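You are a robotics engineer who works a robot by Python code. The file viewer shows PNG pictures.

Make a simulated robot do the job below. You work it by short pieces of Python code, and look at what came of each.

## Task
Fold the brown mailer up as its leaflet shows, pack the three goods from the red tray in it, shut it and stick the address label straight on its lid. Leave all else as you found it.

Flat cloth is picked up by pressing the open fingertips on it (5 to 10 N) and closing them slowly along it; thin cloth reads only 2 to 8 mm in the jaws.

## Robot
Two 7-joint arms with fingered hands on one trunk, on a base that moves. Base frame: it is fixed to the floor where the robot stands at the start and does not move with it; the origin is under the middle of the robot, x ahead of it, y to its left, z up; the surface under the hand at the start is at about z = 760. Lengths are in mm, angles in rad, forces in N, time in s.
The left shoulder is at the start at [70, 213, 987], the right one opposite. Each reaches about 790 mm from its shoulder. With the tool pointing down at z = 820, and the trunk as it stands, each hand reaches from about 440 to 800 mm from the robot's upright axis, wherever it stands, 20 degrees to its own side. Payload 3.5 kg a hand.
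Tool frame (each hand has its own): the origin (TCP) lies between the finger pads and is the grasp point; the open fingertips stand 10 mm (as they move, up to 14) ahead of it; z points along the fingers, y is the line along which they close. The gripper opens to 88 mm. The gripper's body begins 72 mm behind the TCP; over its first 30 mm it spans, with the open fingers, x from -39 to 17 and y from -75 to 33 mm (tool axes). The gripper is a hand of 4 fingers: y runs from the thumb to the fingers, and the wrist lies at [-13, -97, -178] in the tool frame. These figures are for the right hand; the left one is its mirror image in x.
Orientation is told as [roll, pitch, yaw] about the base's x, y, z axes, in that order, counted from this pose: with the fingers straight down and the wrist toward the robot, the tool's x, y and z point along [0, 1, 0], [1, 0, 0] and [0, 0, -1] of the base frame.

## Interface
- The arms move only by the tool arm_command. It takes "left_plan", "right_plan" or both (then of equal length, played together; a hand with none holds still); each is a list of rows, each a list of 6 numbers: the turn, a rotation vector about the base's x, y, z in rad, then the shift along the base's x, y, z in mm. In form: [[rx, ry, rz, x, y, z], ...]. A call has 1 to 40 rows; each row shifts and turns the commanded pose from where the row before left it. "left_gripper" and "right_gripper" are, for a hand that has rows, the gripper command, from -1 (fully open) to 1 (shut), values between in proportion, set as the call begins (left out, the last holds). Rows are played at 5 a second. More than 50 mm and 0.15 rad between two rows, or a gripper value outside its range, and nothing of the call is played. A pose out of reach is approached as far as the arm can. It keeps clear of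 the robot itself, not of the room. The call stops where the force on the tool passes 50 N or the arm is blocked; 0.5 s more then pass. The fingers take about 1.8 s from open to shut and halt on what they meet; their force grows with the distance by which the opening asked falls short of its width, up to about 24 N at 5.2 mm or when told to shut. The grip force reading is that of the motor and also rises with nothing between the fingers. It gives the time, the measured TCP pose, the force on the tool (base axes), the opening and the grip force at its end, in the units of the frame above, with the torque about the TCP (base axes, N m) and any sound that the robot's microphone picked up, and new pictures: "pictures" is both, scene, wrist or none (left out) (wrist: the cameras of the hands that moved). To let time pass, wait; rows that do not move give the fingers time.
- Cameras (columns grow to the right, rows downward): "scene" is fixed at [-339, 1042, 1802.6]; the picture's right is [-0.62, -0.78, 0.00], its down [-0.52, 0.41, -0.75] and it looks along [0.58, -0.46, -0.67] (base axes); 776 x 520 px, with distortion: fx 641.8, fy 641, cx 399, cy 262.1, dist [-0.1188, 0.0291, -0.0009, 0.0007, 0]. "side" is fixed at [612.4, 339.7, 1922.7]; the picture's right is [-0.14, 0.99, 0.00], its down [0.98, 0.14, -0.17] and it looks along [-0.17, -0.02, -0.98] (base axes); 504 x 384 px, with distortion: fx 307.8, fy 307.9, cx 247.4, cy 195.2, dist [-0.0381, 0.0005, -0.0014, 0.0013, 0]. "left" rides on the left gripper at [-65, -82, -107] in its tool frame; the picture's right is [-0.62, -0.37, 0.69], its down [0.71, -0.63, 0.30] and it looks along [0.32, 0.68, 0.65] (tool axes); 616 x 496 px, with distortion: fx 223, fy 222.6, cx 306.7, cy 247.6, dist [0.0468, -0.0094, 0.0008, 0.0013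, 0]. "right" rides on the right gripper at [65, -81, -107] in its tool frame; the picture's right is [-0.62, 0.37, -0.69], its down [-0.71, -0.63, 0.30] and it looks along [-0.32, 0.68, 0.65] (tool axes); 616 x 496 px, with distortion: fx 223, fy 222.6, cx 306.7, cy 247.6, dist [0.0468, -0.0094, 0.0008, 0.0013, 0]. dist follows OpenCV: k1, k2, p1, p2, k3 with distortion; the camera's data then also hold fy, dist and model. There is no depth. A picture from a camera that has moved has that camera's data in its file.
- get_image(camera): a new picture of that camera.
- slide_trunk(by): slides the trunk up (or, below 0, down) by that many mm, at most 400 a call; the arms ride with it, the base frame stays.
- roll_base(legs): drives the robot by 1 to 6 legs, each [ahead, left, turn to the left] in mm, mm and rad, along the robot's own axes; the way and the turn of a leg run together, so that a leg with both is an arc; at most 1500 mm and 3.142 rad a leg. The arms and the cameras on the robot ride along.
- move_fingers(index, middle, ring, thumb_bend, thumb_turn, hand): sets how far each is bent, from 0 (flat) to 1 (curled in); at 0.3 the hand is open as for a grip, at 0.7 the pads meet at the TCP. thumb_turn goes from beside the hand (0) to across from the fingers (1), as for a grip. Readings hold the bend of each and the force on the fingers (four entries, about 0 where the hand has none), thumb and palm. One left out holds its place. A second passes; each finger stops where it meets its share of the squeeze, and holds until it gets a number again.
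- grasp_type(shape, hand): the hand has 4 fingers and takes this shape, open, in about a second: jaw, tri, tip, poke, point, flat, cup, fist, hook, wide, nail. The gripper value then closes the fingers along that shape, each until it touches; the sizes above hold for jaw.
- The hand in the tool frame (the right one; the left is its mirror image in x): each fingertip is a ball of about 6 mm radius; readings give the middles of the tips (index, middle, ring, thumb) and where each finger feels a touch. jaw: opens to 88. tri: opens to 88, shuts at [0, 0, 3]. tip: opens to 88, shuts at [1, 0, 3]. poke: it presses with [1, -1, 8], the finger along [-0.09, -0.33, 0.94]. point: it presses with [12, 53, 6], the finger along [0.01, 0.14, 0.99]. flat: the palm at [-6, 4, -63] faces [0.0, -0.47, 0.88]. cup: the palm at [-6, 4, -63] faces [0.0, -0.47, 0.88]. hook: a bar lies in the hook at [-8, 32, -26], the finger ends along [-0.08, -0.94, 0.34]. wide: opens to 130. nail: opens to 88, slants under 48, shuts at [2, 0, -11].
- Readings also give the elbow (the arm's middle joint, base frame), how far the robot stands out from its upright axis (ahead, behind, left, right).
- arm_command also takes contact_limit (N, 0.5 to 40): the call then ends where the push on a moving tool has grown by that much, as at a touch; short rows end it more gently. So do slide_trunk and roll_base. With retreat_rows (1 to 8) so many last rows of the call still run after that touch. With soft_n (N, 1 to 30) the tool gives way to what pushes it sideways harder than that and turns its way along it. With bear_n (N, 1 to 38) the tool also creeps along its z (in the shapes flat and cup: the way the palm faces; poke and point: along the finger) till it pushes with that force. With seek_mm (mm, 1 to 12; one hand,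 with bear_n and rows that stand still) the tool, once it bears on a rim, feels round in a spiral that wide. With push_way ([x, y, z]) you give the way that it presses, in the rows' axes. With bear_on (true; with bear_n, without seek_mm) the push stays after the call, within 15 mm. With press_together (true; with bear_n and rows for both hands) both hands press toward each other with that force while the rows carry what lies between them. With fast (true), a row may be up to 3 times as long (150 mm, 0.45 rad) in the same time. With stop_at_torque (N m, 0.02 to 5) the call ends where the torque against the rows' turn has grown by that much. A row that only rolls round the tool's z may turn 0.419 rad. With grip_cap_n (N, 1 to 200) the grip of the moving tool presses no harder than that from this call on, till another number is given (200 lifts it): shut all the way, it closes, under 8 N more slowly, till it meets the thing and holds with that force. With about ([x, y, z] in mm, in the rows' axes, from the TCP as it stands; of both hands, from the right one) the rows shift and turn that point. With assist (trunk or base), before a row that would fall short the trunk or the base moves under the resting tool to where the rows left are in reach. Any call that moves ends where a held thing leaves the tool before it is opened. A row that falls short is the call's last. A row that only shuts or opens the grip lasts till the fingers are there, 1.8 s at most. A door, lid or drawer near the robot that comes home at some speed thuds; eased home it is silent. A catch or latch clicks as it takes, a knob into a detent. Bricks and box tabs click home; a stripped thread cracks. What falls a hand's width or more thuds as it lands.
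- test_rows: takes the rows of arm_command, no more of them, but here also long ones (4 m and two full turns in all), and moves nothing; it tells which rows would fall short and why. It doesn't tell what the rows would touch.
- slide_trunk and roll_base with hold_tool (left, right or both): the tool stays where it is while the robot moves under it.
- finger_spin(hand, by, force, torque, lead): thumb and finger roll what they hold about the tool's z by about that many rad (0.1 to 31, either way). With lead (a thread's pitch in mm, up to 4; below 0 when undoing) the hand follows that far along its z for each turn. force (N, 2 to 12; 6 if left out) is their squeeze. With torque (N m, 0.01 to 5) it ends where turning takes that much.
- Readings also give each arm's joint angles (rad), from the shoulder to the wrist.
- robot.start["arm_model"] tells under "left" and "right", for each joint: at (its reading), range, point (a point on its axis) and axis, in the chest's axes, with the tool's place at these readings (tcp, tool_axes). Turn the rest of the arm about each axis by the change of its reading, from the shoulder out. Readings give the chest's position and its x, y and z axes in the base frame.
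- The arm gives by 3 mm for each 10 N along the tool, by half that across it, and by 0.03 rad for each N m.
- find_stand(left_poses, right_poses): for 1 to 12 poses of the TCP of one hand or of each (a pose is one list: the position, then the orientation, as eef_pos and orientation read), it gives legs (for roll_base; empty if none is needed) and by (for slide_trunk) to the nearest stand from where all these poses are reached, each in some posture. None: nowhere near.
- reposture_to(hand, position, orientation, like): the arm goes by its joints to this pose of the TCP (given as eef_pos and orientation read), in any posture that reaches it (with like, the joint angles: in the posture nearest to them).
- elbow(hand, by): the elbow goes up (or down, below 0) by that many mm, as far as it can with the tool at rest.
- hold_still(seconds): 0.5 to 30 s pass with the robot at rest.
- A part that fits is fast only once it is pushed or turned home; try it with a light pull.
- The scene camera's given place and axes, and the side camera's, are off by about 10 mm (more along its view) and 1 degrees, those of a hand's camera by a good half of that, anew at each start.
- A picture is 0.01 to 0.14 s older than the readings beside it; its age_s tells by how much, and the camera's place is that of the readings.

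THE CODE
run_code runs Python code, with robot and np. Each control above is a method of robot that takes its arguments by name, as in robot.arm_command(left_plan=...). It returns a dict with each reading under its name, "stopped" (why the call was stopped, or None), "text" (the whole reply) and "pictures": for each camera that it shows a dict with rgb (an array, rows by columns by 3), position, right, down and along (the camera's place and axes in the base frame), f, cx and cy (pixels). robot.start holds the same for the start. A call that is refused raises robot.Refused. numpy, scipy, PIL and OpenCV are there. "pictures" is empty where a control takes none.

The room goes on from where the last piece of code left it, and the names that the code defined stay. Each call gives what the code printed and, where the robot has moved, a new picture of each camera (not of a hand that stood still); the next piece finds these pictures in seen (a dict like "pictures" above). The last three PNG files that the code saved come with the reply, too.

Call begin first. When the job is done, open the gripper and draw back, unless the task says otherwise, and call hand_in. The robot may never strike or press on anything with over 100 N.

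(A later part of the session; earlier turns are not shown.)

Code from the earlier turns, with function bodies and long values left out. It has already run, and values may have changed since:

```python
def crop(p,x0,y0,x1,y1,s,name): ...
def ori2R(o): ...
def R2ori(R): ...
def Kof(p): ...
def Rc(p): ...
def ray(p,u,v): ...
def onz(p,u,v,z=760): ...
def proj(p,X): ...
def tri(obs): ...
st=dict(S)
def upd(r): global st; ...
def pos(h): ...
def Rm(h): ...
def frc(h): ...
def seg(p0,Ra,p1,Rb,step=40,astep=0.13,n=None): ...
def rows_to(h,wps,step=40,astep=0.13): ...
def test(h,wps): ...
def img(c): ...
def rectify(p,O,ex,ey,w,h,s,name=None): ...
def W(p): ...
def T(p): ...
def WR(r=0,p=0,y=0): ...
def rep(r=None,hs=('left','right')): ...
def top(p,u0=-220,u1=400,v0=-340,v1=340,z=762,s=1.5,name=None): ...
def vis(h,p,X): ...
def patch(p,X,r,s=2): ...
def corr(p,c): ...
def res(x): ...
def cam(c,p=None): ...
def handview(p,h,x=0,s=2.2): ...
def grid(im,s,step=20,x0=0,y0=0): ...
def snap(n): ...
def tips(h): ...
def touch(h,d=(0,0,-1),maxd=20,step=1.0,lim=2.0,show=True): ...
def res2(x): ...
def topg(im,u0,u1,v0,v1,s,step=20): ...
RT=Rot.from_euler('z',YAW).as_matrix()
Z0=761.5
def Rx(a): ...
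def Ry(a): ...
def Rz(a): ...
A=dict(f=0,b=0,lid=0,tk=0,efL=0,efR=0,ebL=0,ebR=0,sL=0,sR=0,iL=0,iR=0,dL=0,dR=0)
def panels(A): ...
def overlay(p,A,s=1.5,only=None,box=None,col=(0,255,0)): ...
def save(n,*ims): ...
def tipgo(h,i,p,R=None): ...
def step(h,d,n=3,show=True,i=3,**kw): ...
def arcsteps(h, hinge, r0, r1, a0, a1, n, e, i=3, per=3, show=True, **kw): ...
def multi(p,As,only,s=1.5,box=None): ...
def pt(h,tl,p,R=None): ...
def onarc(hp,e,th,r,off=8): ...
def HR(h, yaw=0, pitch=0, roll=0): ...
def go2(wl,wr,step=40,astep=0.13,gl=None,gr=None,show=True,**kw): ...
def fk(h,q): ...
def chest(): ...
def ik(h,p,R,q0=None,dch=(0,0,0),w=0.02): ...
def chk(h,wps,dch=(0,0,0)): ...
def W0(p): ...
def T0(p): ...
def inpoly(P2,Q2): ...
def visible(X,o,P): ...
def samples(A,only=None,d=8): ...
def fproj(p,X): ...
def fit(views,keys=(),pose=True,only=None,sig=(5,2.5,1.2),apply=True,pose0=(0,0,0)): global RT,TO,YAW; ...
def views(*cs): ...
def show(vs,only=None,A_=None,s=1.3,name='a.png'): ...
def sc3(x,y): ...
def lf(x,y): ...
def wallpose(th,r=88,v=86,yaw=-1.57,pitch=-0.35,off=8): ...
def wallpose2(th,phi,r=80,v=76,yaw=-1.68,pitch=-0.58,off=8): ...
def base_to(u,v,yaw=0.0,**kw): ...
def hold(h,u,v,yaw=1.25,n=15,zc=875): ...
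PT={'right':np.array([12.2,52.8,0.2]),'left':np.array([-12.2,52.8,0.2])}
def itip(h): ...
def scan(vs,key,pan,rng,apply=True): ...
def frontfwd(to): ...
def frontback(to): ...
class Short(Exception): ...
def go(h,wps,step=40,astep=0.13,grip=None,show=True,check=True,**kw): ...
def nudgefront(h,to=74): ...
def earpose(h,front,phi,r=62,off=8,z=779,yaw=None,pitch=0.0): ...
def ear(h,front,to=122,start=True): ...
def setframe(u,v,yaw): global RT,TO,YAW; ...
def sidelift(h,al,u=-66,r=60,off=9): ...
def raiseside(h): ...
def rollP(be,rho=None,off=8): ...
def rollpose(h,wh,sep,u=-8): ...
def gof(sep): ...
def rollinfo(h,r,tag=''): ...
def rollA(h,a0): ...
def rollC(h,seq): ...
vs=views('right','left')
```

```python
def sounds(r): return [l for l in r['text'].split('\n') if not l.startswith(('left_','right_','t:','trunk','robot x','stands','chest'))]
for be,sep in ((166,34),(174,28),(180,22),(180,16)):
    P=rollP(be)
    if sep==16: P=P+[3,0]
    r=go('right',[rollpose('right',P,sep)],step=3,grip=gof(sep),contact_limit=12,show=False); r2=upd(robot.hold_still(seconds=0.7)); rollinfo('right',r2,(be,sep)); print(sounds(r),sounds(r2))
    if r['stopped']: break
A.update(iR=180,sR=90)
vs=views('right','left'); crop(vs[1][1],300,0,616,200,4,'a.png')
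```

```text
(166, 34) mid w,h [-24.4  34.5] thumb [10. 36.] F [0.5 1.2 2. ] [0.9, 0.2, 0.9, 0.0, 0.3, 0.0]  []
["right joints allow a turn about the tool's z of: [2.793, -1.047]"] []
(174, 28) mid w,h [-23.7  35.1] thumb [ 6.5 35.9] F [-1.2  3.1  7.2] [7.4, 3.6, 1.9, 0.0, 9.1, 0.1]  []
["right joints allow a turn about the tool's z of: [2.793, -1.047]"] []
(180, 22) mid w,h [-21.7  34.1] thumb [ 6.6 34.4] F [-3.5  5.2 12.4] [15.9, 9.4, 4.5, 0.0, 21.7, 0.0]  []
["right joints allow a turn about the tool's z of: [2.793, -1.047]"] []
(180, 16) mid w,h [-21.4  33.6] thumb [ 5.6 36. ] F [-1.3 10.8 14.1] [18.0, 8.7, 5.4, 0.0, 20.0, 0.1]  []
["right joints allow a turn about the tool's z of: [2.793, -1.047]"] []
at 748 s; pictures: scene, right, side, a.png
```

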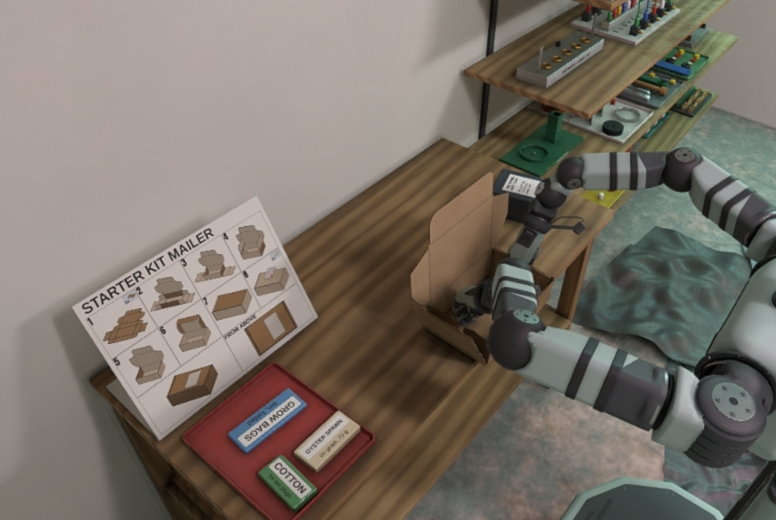

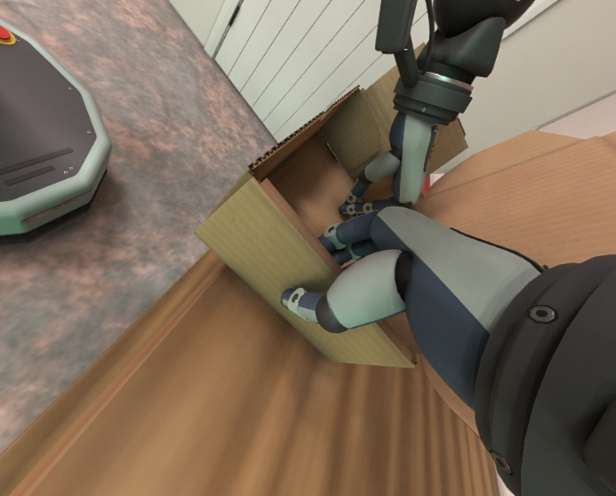

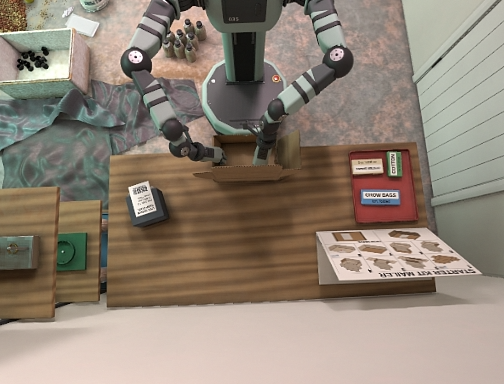

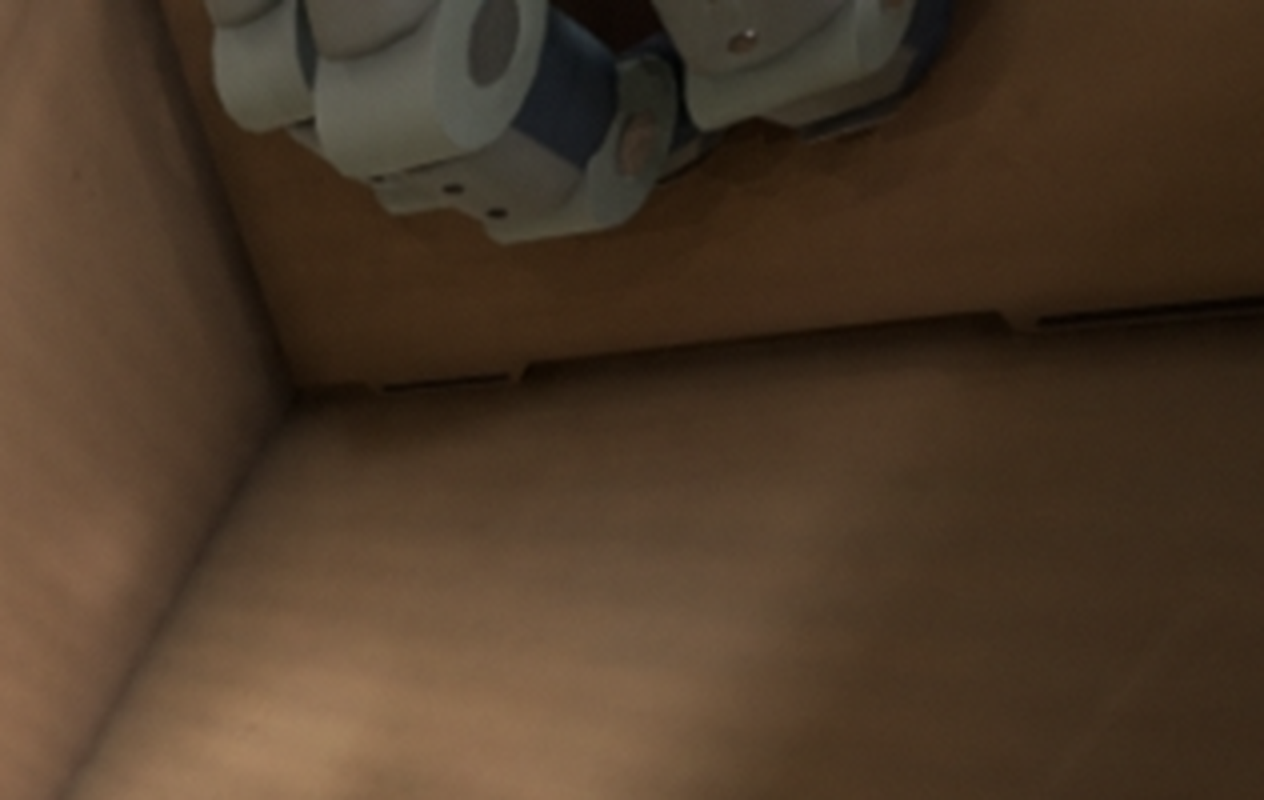

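```python
for d in ([0,2,2],[0,0,2],[0,0,2],[0,0,2]):
    r=step('right',d,2,show=False); r2=upd(robot.hold_still(seconds=0.5)); rollinfo('right',r2); print(RT.T@frc('left'),r.get('right_touch'),[l for l in sounds(r)+sounds(r2) if 'joints allow' not in l])
    if frc('right')[2]<-3: break
vs=views('right','left'); crop(vs[1][1],300,0,616,200,3,'a.png')
```

```text
mid w,h [-21.2  32.4] thumb [ 5.8 34.9] F [-0.3  6.3 11.6] [16.0, 8.2, 4.6, 0.1, 19.7, 0.0]  []
[ 2.3 -0.9 15.9] [[7.1, 11.6, 3.0], [-10.7, 11.7, 4.4], [-22.6, 10.2, 0.5], [-0.3, -9.0, 1.3]] []
 mid w,h [-20.3  33. ] thumb [ 6.1 34.1] F [-2.8  6.2  8.8] [16.3, 8.4, 3.2, 0.0, 18.7, 0.0]  []
[ 1.1 -2.  15.4] [[7.6, 11.3, 3.3], [-10.3, 10.6, 3.6], [-23.0, 10.9, 0.3], [0.4, -8.0, 0.2]] []
 mid w,h [-19.8  33.1] thumb [ 5.3 34.9] F [-1.   5.8  5.6] [13.5, 7.8, 3.2, 0.1, 17.4, 0.0]  []
[ 1.8 -0.8 15.9] [[3.7, 10.2, 3.0], [-9.0, 11.3, 4.1], [-22.8, 10.2, -0.2], [-0.2, -8.6, 0.4]] []
 mid w,h [-17.1  35.1] thumb [ 5.6 36.5] F [-1.9  5.6  3.4] [14.4, 6.6, 2.6, 0.1, 16.7, 0.1]  []
[ 1.3 -1.3 15.8] [[2.8, 9.8, 3.2], [-9.0, 10.4, 2.7], [-22.5, 10.6, 0.0], [0.9, -6.6, 1.0]] []
at 753 s; pictures: scene, side, a.png
```

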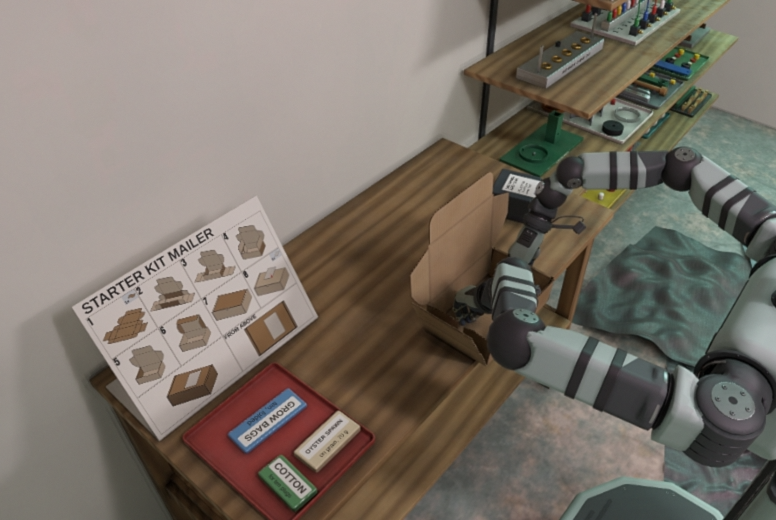

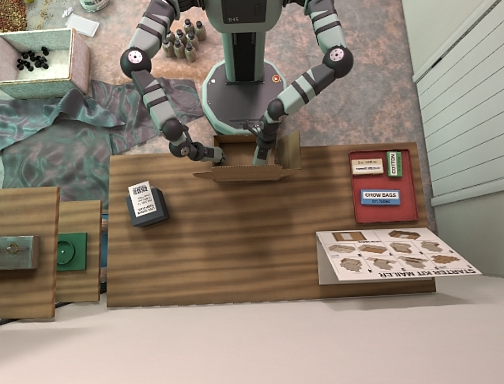

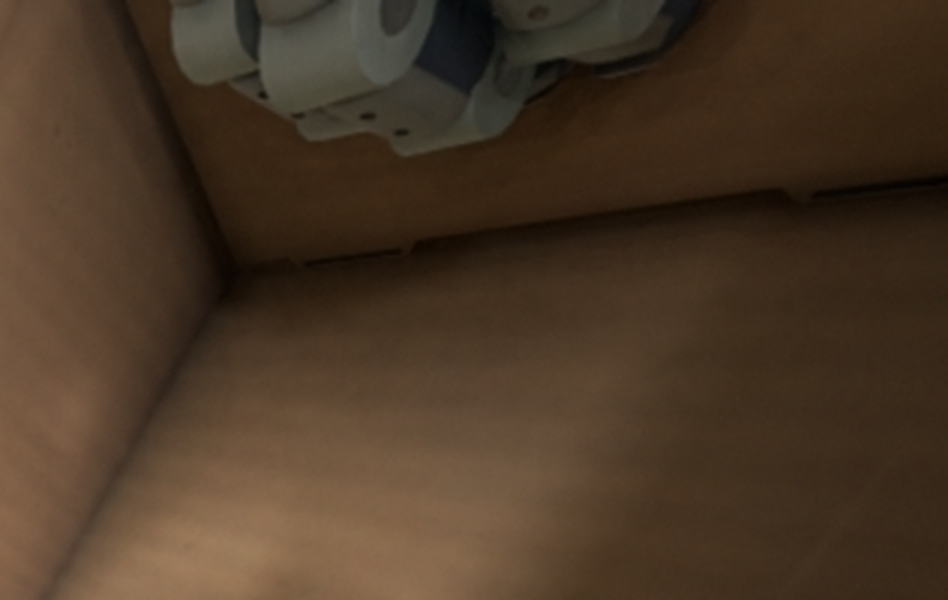

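```python
def snd(*rs): return [l for r in rs for l in sounds(r) if 'joints allow' not in l]
for k in range(5):
    r=step('right',[0,0,2],2,show=False); r2=upd(robot.hold_still(seconds=0.5)); rollinfo('right',r2); print(RT.T@frc('left'),snd(r,r2))
    if frc('right')[2]<-3 or snd(r,r2): break
vs=views('right','left'); crop(vs[1][1],300,0,616,200,3,'a.png')
```

```text
mid w,h [-15.5  33.6] thumb [ 6.8 35.3] F [-1.7  3.9  0. ] [13.3, 5.8, 2.0, 0.0, 15.6, 0.0]  []
[ 1.8 -0.7 13.8] []
 mid w,h [-10.4  32.4] thumb [ 6.6 35.1] F [ 0.5  3.8 -0.4] [13.9, 5.1, 1.2, 0.1, 16.5, 0.1]  []
[-0.5 -1.5 15. ] []
 mid w,h [-10.1  35.3] thumb [ 7.5 37.1] F [ 1.1  2.8 -0.1] [12.8, 4.7, 1.6, 0.0, 15.8, 0.0]  []
[ 0.2 -1.1 15.4] []
 mid w,h [-10.4  35.1] thumb [ 7.2 36.9] F [ 0.7  3.9 -0.3] [12.9, 4.5, 1.7, 0.0, 15.0, 0.1]  []
[-0.  -1.8 16.1] []
 mid w,h [-10.5  37.1] thumb [ 6.6 39. ] F [ 0.7  4.6 -0.8] [13.3, 4.7, 2.0, 0.0, 15.6, 0.0]  []
[-0.2 -1.7 14.2] []
at 759 s; pictures: scene, right, side, a.png
```

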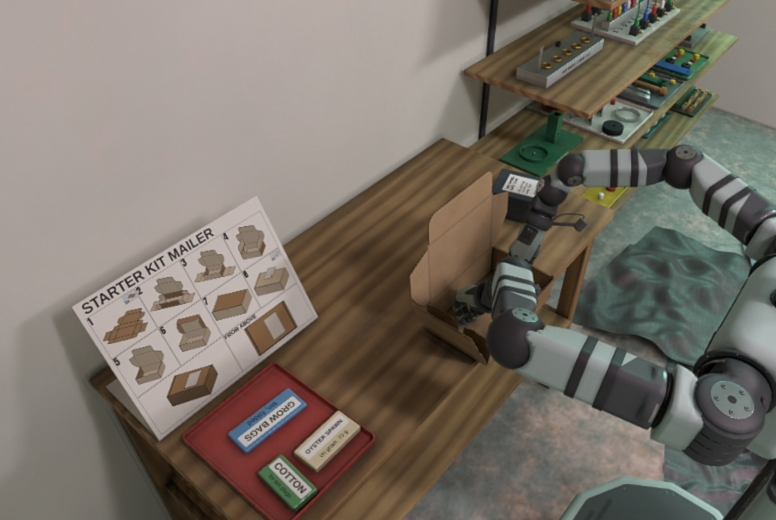

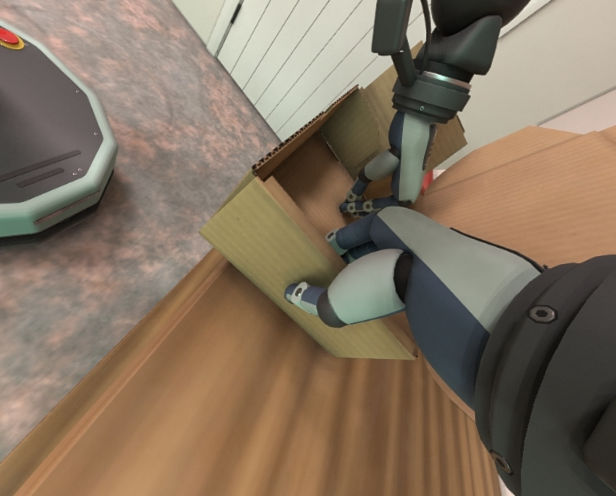

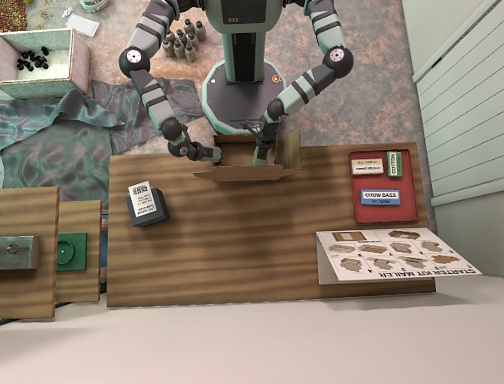

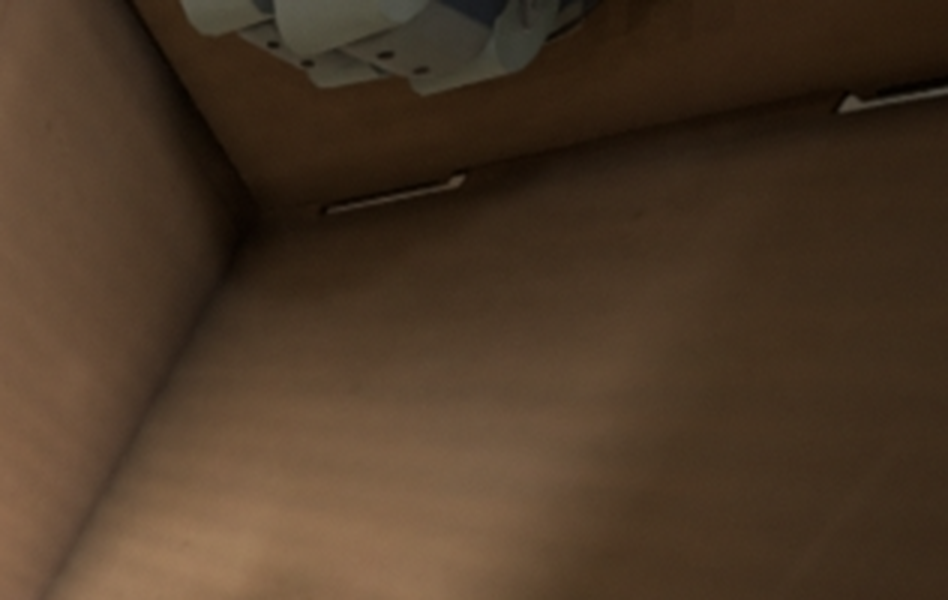

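```python
for d in ([0,2,-3],[0,0,-3],[0,0,-2],[0,0,-2]):
    r=step('right',d,2,show=False); r2=upd(robot.hold_still(seconds=0.5)); rollinfo('right',r2); print(snd(r,r2),[k for k in r if 'sound' in k or 'hear' in k])
    if frc('right')[2]>4: break
r=step('right',[0,0,1.5],2,show=False)
for sep in (26,40,56):
    r=upd(robot.arm_command(right_plan=[[0]*6]*3,right_gripper=gof(sep))); rollinfo('right',r,sep); print(snd(r))
vs=views('right','left'); crop(vs[1][1],300,0,616,200,3,'a.png')
```

```text
mid w,h [-9.3 35.5] thumb [ 6.8 35.7] F [-0.6 -0.3 -0.3] [10.3, 3.8, 1.9, 0.0, 15.0, 0.0]  []
[] []
 mid w,h [-10.4  34.9] thumb [ 8.3 36.7] F [-1.1  2.6  0.4] [7.1, 2.7, 1.5, 0.0, 9.6, 0.0]  []
[] []
 mid w,h [-11.4  34. ] thumb [ 8.  34.5] F [-0.1 -0.3  2.1] [5.5, 1.8, 1.1, 0.0, 8.4, 0.1]  []
[] []
 mid w,h [-11.5  34.1] thumb [ 6.7 34.9] F [ 0.4 -0.3  4.4] [6.8, 2.9, 0.9, 0.0, 10.7, 0.0]  []
[] []
26 mid w,h [-13.2  30.7] thumb [12.6 31.8] F [ 0.4  0.1 -0.3] [0.0, 0.0, 0.1, 0.0, 0.0, 0.0]  ['heard: click, click']
['heard: click, click']
40 mid w,h [-21.4  30.6] thumb [19.7 31.6] F [-0.1  0.4  0.7] [0.0, 0.0, 0.0, 0.1, 0.0, 0.1]  []
[]
56 mid w,h [-29.3  30.1] thumb [27.5 32. ] F [ 0.3  0.9 -0.3] [0.0, 0.0, 0.0, 0.0, 0.0, 0.0]  []
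[]
at 770 s; pictures: scene, right, side, a.png
```

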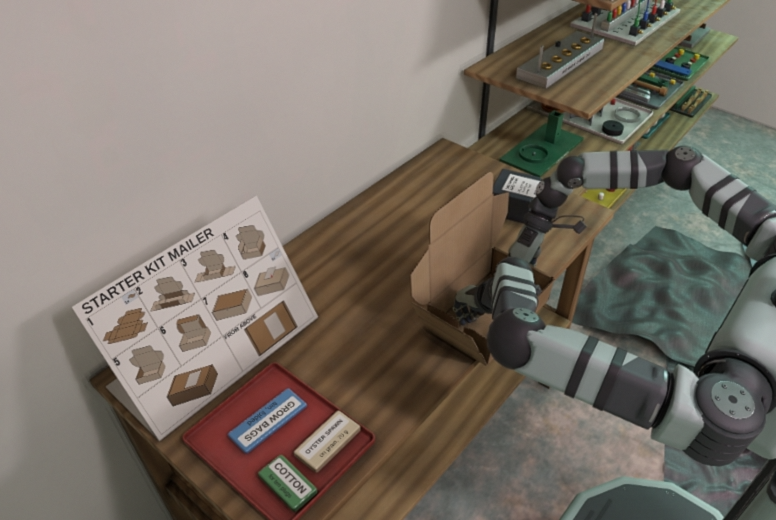

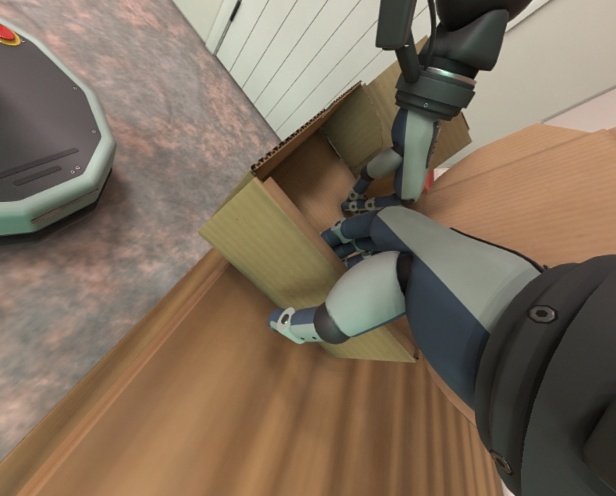

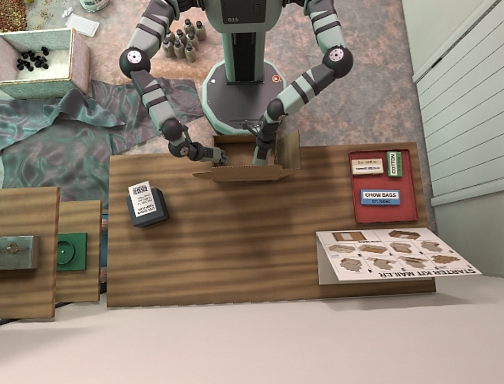

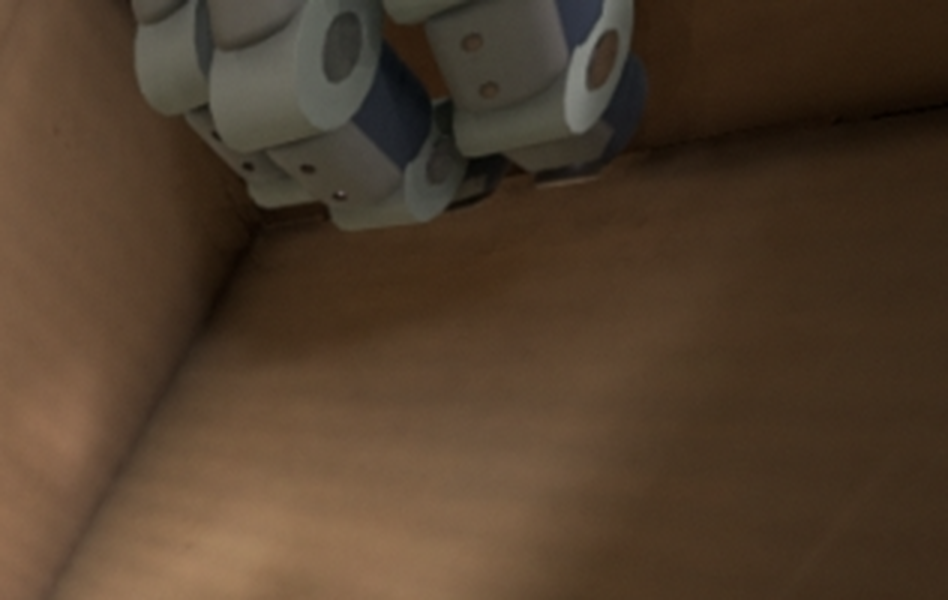

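```python
go('right',[(pos('right')+[0,0,85],None),(W([-30,-150,900]),WR(0,0,1.2))],step=20,show=False)
go('left',[(pos('left')+RT@[-10,0,110],None),(W([-20,90,935]),WR(0,0,-0.5)),(W([-40,235,940]),WR(0,0.05,-1.0))],step=25,show=False)
upd(robot.arm_command(left_plan=[[0]*6]*3,left_gripper=gof(84)))
hold('right',12,-45,yaw=1.2,zc=885)
A.update(b=88,lid=0,f=88,ebR=90,efR=90)
vs=views('right','left','scene'); fit(vs,['b','lid','f'],sig=(4,2.5,1.2)); scan(vs,'sL',['sL','iL'],(60,85)); show(vs,s=1.0)
```

```text
right pT [ 14.8 -44.2 771.1] oT [-0.003, -0.01, 1.2] FT [ 0.6  0.8 14. ] w 0.0 ff [0.0, 0.0, 0.0, 0.1, 0.1, 0.0]
fit du,dv -1.3 2.7 dyaw 0.010 {'b': 85.1, 'lid': 1.9, 'f': 88.7} score 0.36
box in table frame [-162.3  -12.3] -0.015
sL [(np.float64(66.0), np.float64(0.37)), (np.float64(85.0), np.float64(0.26))]
at 785 s; pictures: scene, right, left, side, a.png
```

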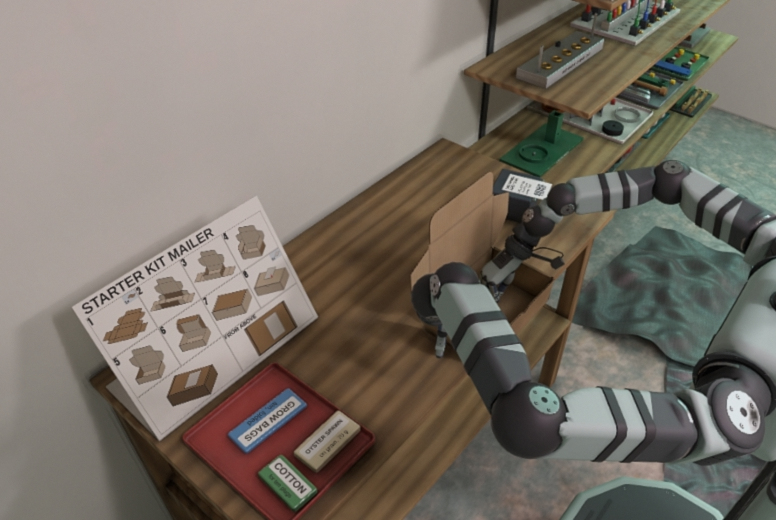

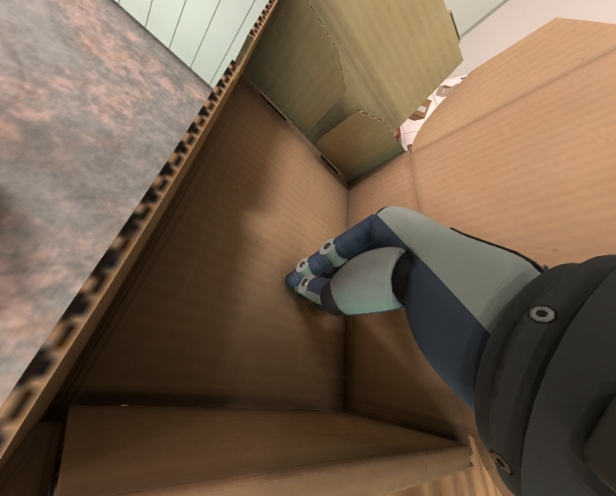

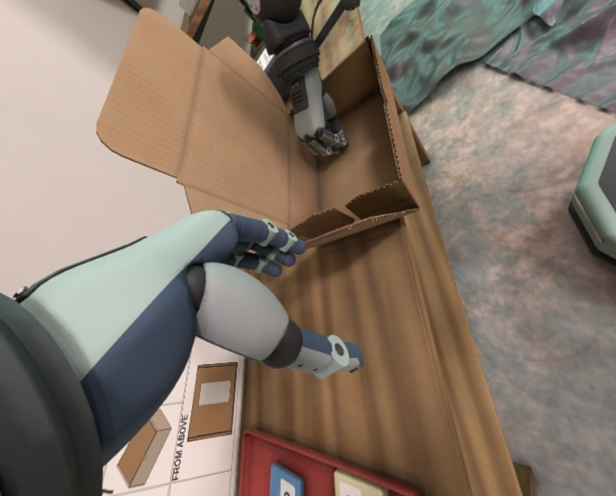

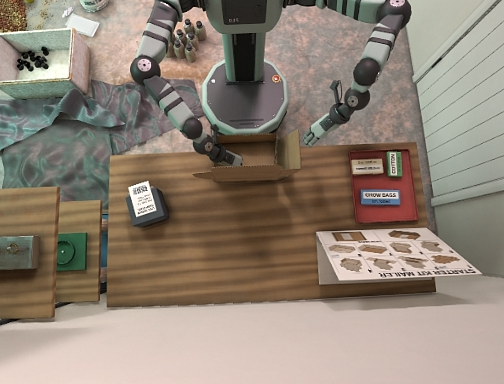

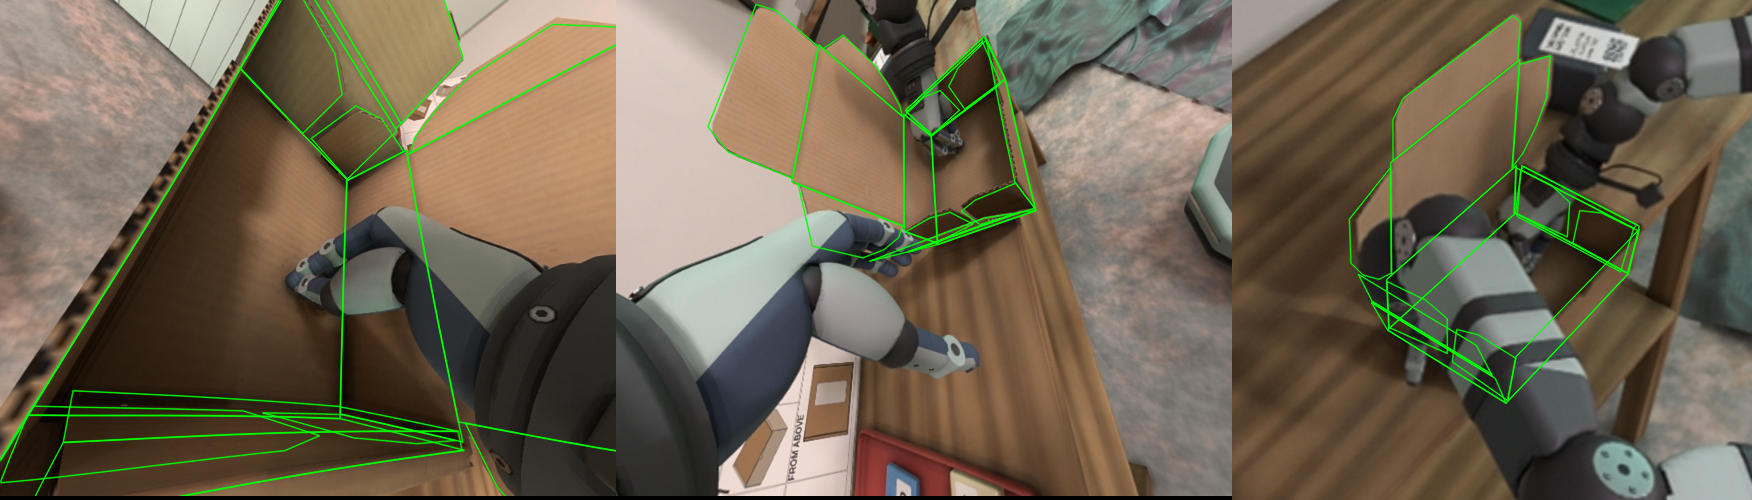

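```python
r=rollA('left',66)
if not r['stopped']: r=rollC('left',((110,74),(120,63),(132,55),(144,48),(156,41)))
A.update(sL=89,iL=156)
vs=views('right','left'); show(vs,s=1.2,only=['sL','iL','brL'])
```

```text
down mid w,h [ 86.7 123.7] thumb [172.1 125.3] F [ 0.3 -0.6 -0.4] [0.0, 0.0, 0.0, 0.0, 0.0, 0.0]  []
up mid w,h [ 13.8 140.6] thumb [ 99.1 142. ] F [-1.9  0.6 -0.3] [0.0, 0.4, 0.0, 0.0, 0.1, 0.0]  []
50 mid w,h [-41.6 123.4] thumb [ 44.  124.2] F [-0.1  1.1  0.6] [2.0, 0.0, 0.0, 0.0, 0.0, 0.0]  []
100 mid w,h [-57.1  76.5] thumb [28.9 78.3] F [0.3 0.  2. ] [0.1, 2.1, 0.0, 0.0, 0.0, 0.0]  []
(110, 74) mid w,h [-56.4  69. ] thumb [17.8 69.8] F [-0.7  0.6  2.3] [0.0, 2.0, 0.1, 0.0, 0.1, 0.1]  []
(120, 63) mid w,h [-53.3  58.6] thumb [10.5 60.1] F [-0.3 -0.5  2.2] [0.1, 2.2, 0.0, 0.0, 0.1, 0.1]  []
(132, 55) mid w,h [-47.6  51.2] thumb [ 9.1 52.6] F [-0.2 -1.2  1.7] [0.1, 1.6, 0.1, 0.1, 0.0, 0.0]  []
(144, 48) mid w,h [-39.3  40.9] thumb [ 3.2 44.1] F [-0.9  0.3  3.7] [1.7, 0.7, 0.0, 0.0, 1.5, 0.0]  []
(156, 41) mid w,h [-36.  35.] thumb [ 6.5 36.6] F [-0.6 -1.1  3.1] [1.6, 1.1, 0.2, 0.1, 0.0, 0.1]  []
at 807 s; pictures: scene, left, side, a.png
```

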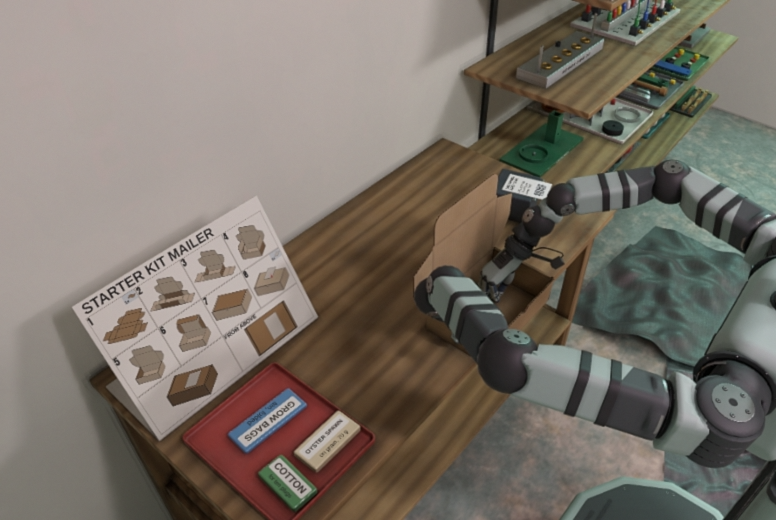

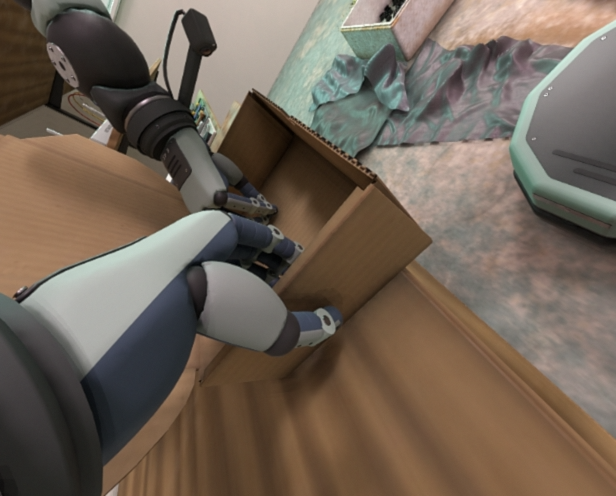

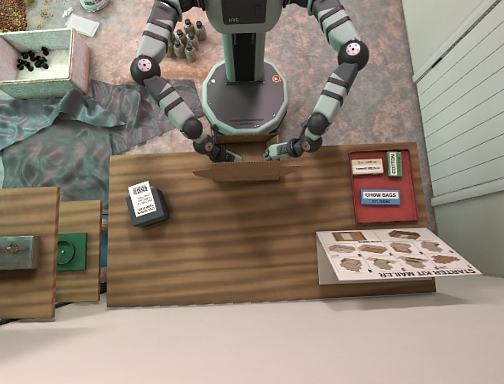

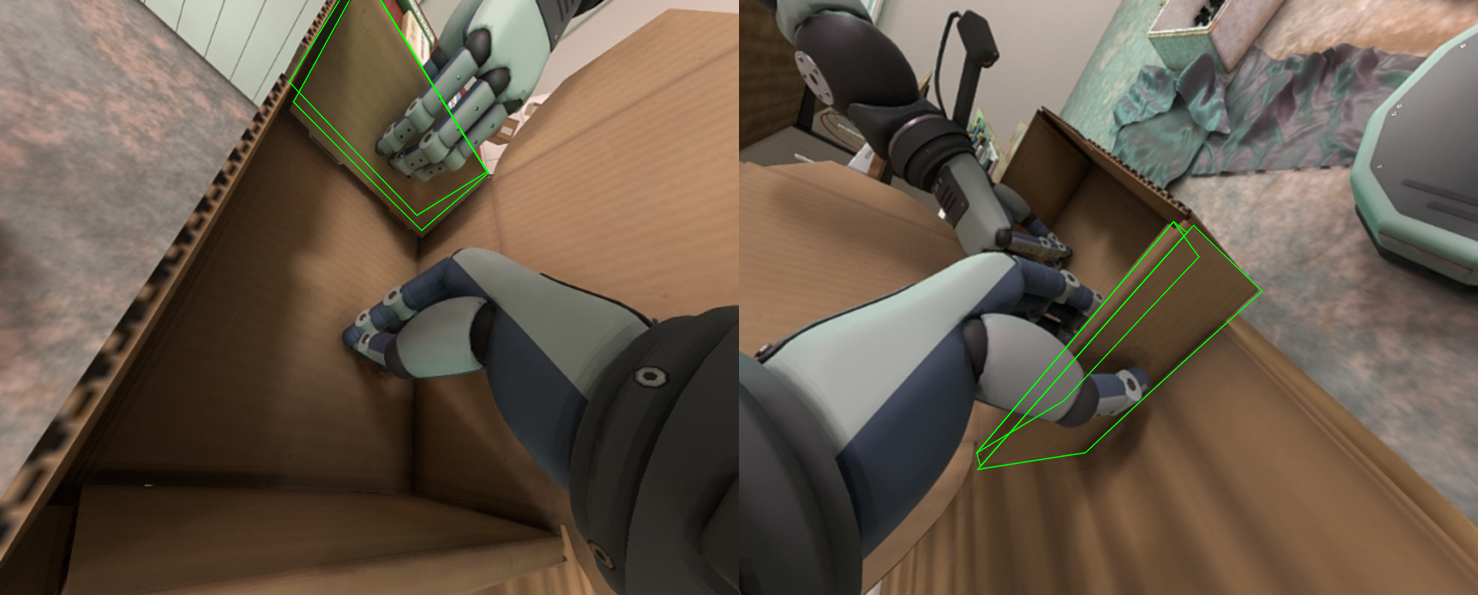

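```python
for sep,dw in ((35,2.5),(29,3),(23,2.5),(17,2)):
    r=step('left',[0,dw,2],2,show=False,left_gripper=gof(sep)); r2=upd(robot.hold_still(seconds=0.7)); rollinfo('left',r2,sep); print(snd(r,r2))
    for k in range(3):
        if frc('left')[2]>1.8:
            r=step('left',[0,0,2],2,show=False); r2=upd(robot.hold_still(seconds=0.5)); rollinfo('left',r2,' up'); print(snd(r,r2))
vs=views('right','left'); crop(vs[0][1],180,0,460,230,3,'a.png')
```

```text
35 mid w,h [-29.5  37.2] thumb [ 5.8 38.6] F [-0.3 -2.3 -0.5] [0.5, 0.4, 1.1, 0.0, 0.1, 0.0]  []
[]
29 mid w,h [-25.3  38.2] thumb [ 3.8 39.8] F [-0.  -5.2 -0.6] [4.6, 2.4, 1.5, 0.0, 4.3, 0.0]  []
[]
23 mid w,h [-22.7  39.7] thumb [ 4.2 41.9] F [ 1.2 -7.9 -5.9] [13.3, 6.2, 3.1, 0.1, 17.0, 0.0]  []
[]
17 mid w,h [-20.3  40.1] thumb [ 4.2 42.5] F [ 0.3 -7.3 -6.9] [13.0, 6.0, 3.1, 0.0, 15.0, 0.0]  []
[]
at 813 s; pictures: scene, left, side, a.png
```

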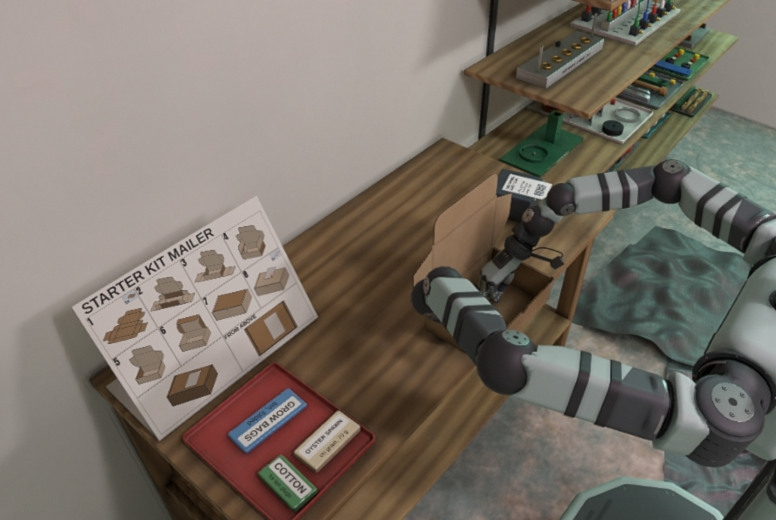

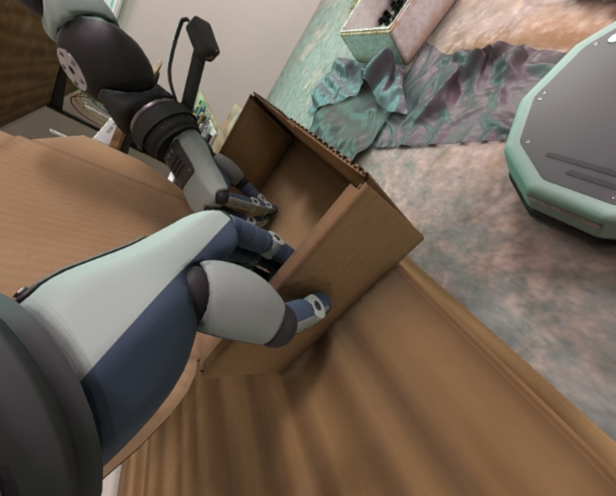

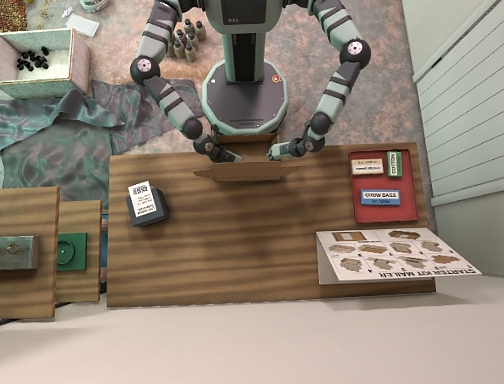

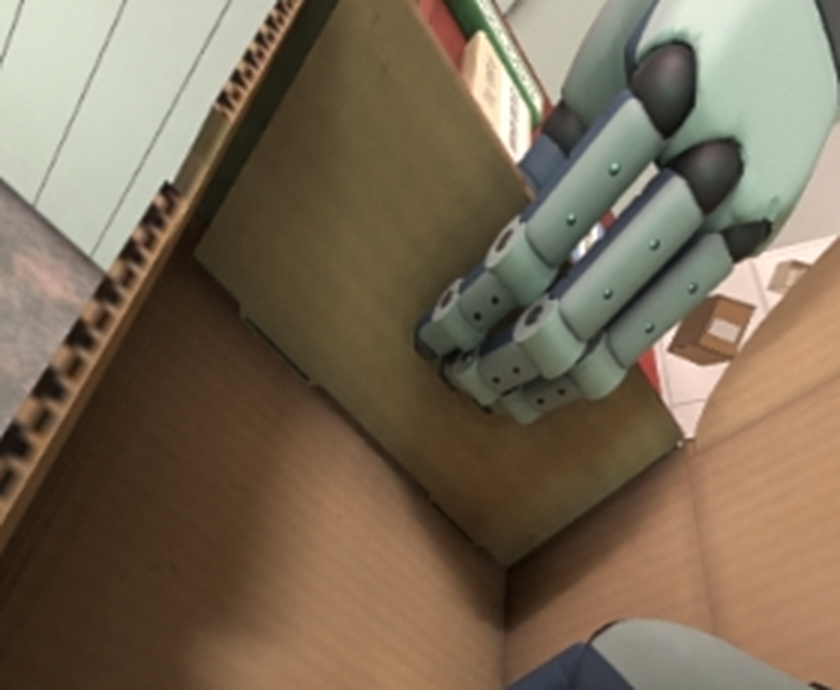

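```python
r=step('left',[0,0,-3],2,show=False,left_gripper=gof(13)); r2=upd(robot.hold_still(seconds=1.0)); rollinfo('left',r2); print(snd(r,r2),RT.T@frc('right'))
for d in ([0,0,-2],[0,0,-2],[0,0,2],[0,0,2]):
    t=tips('left')
    if t[3,1]-t[1,1]<19: break
    r=step('left',d,2,show=False); r2=upd(robot.hold_still(seconds=0.8)); rollinfo('left',r2); print(snd(r,r2),RT.T@frc('right'))
vs=views('right','left'); crop(vs[0][1],180,0,460,230,3,'a.png')
```

```text
mid w,h [-20.5  37.8] thumb [ 3.8 40.1] F [ 0.3 -5.1 -6.2] [12.3, 5.3, 2.8, 0.0, 15.7, 0.0]  []
[] [ 0.3  3.7 13.6]
 mid w,h [-20.   39.6] thumb [ 4.3 41.4] F [ 3.1 -6.5 -1.9] [13.5, 5.0, 3.3, 0.1, 15.7, 0.0]  []
[] [-0.9  4.5 14.9]
 mid w,h [-20.  40.] thumb [ 4.2 41. ] F [ 1.7 -4.5  2.4] [12.7, 5.2, 3.6, 0.0, 16.8, 0.0]  ['heard: click, click']
['heard: click, click'] [ 0.7  4.1 14.4]
 mid w,h [-17.6  39.5] thumb [ 4.9 40.9] F [-0.2 -4.2 -1.3] [12.3, 5.4, 3.2, 0.0, 16.6, 0.1]  []
[] [ 0.5  4.6 13.7]
 mid w,h [-13.3  39.4] thumb [ 3.9 40.3] F [ 0.5 -1.8 -5.2] [13.4, 4.1, 1.3, 0.0, 16.6, 0.1]  []
[] [-0.7  3.9 15.2]
at 821 s; pictures: scene, left, side, a.png
```

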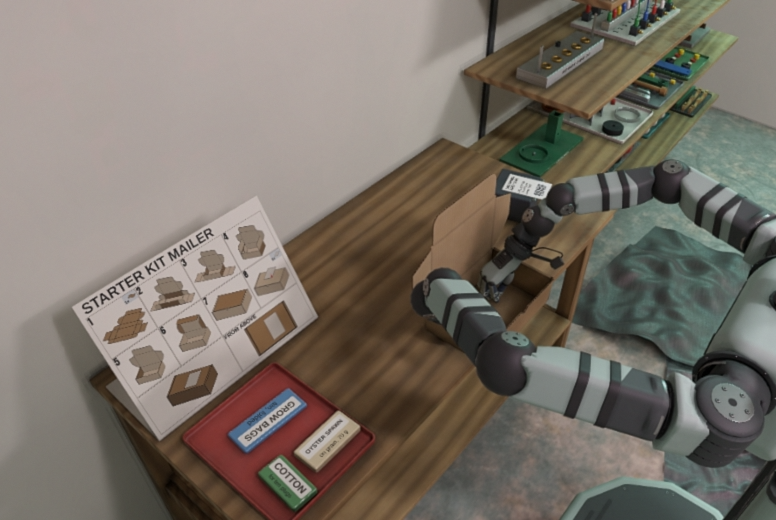

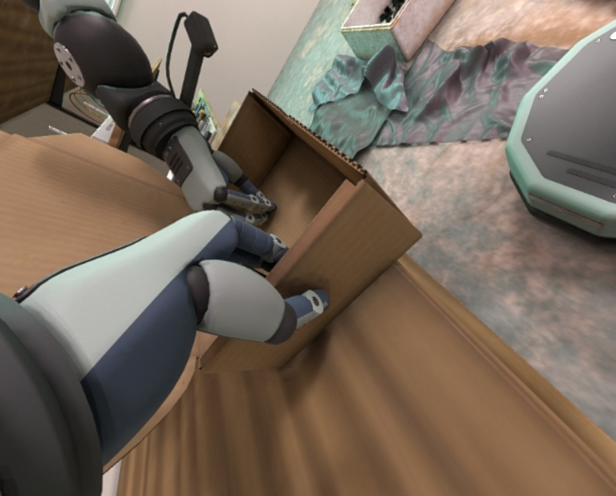

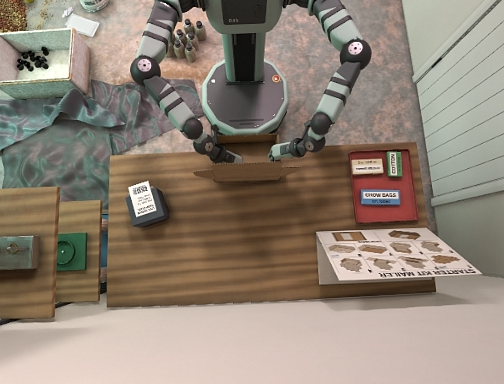

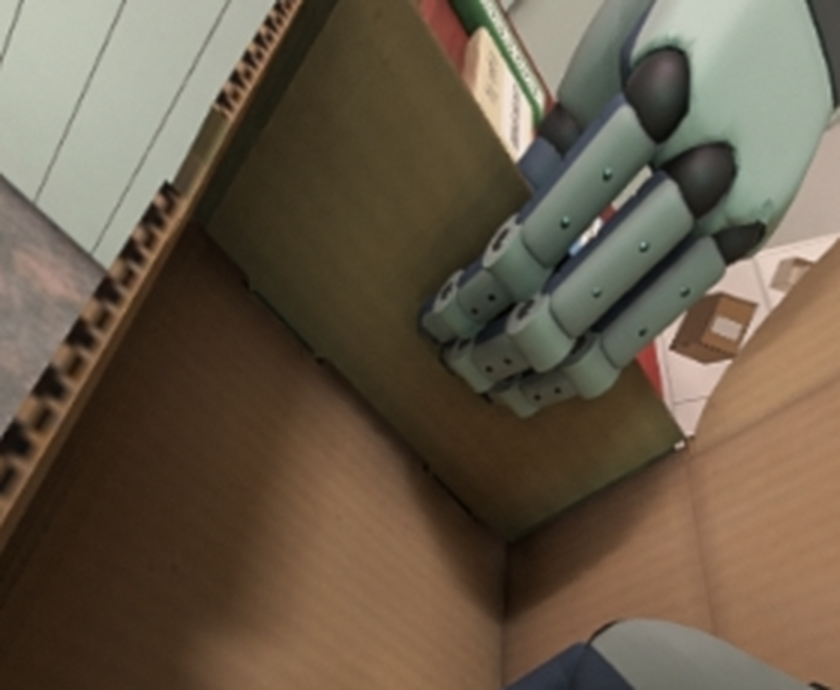

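```python
for k in range(6):
    r=step('left',[0,0,-2],2,show=False); r2=upd(robot.hold_still(seconds=0.5)); rollinfo('left',r2); print(snd(r,r2))
    if frc('left')[2]>4: break
r=step('left',[0,0,1.5],2,show=False)
for sep in (26,40,56):
    r=upd(robot.arm_command(left_plan=[[0]*6]*3,left_gripper=gof(sep))); rollinfo('left',r,sep)
r=go('left',[(pos('left')+[0,0,75],None)],step=15,show=False); print(snd(r))
vs=views('right','left'); crop(vs[0][1],180,0,460,230,3,'a.png')
```

```text
mid w,h [-13.2  39.4] thumb [ 3.3 40.2] F [-0.9 -3.6 -2.1] [13.7, 4.3, 2.7, 0.1, 17.0, 0.0]  ['heard: click, click']
['heard: click, click']
 mid w,h [-13.4  39.1] thumb [ 3.9 40.3] F [ 1.5 -1.4  1.1] [13.3, 4.3, 2.7, 0.0, 18.1, 0.1]  []
[]
 mid w,h [-13.4  38.7] thumb [ 2.7 39. ] F [-0.5 -2.3  5. ] [13.8, 4.6, 2.8, 0.1, 18.4, 0.0]  []
[]
26 mid w,h [-15.3  39.6] thumb [ 5.3 39.9] F [-0.4 -0.6  0.6] [0.8, 0.6, 0.2, 0.1, 0.9, 0.1]  ['heard: click, click']
40 mid w,h [-23.5  37.7] thumb [17.9 38.2] F [-0.1 -0.7  0.1] [0.0, 0.1, 0.1, 0.0, 0.1, 0.0]  ['heard: click, click']
56 mid w,h [-31.3  37.3] thumb [24.5 38.2] F [ 0.3 -0.5  0.3] [0.1, 0.1, 0.0, 0.1, 0.1, 0.0]  []
[]
at 831 s; pictures: scene, left, side, a.png
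```

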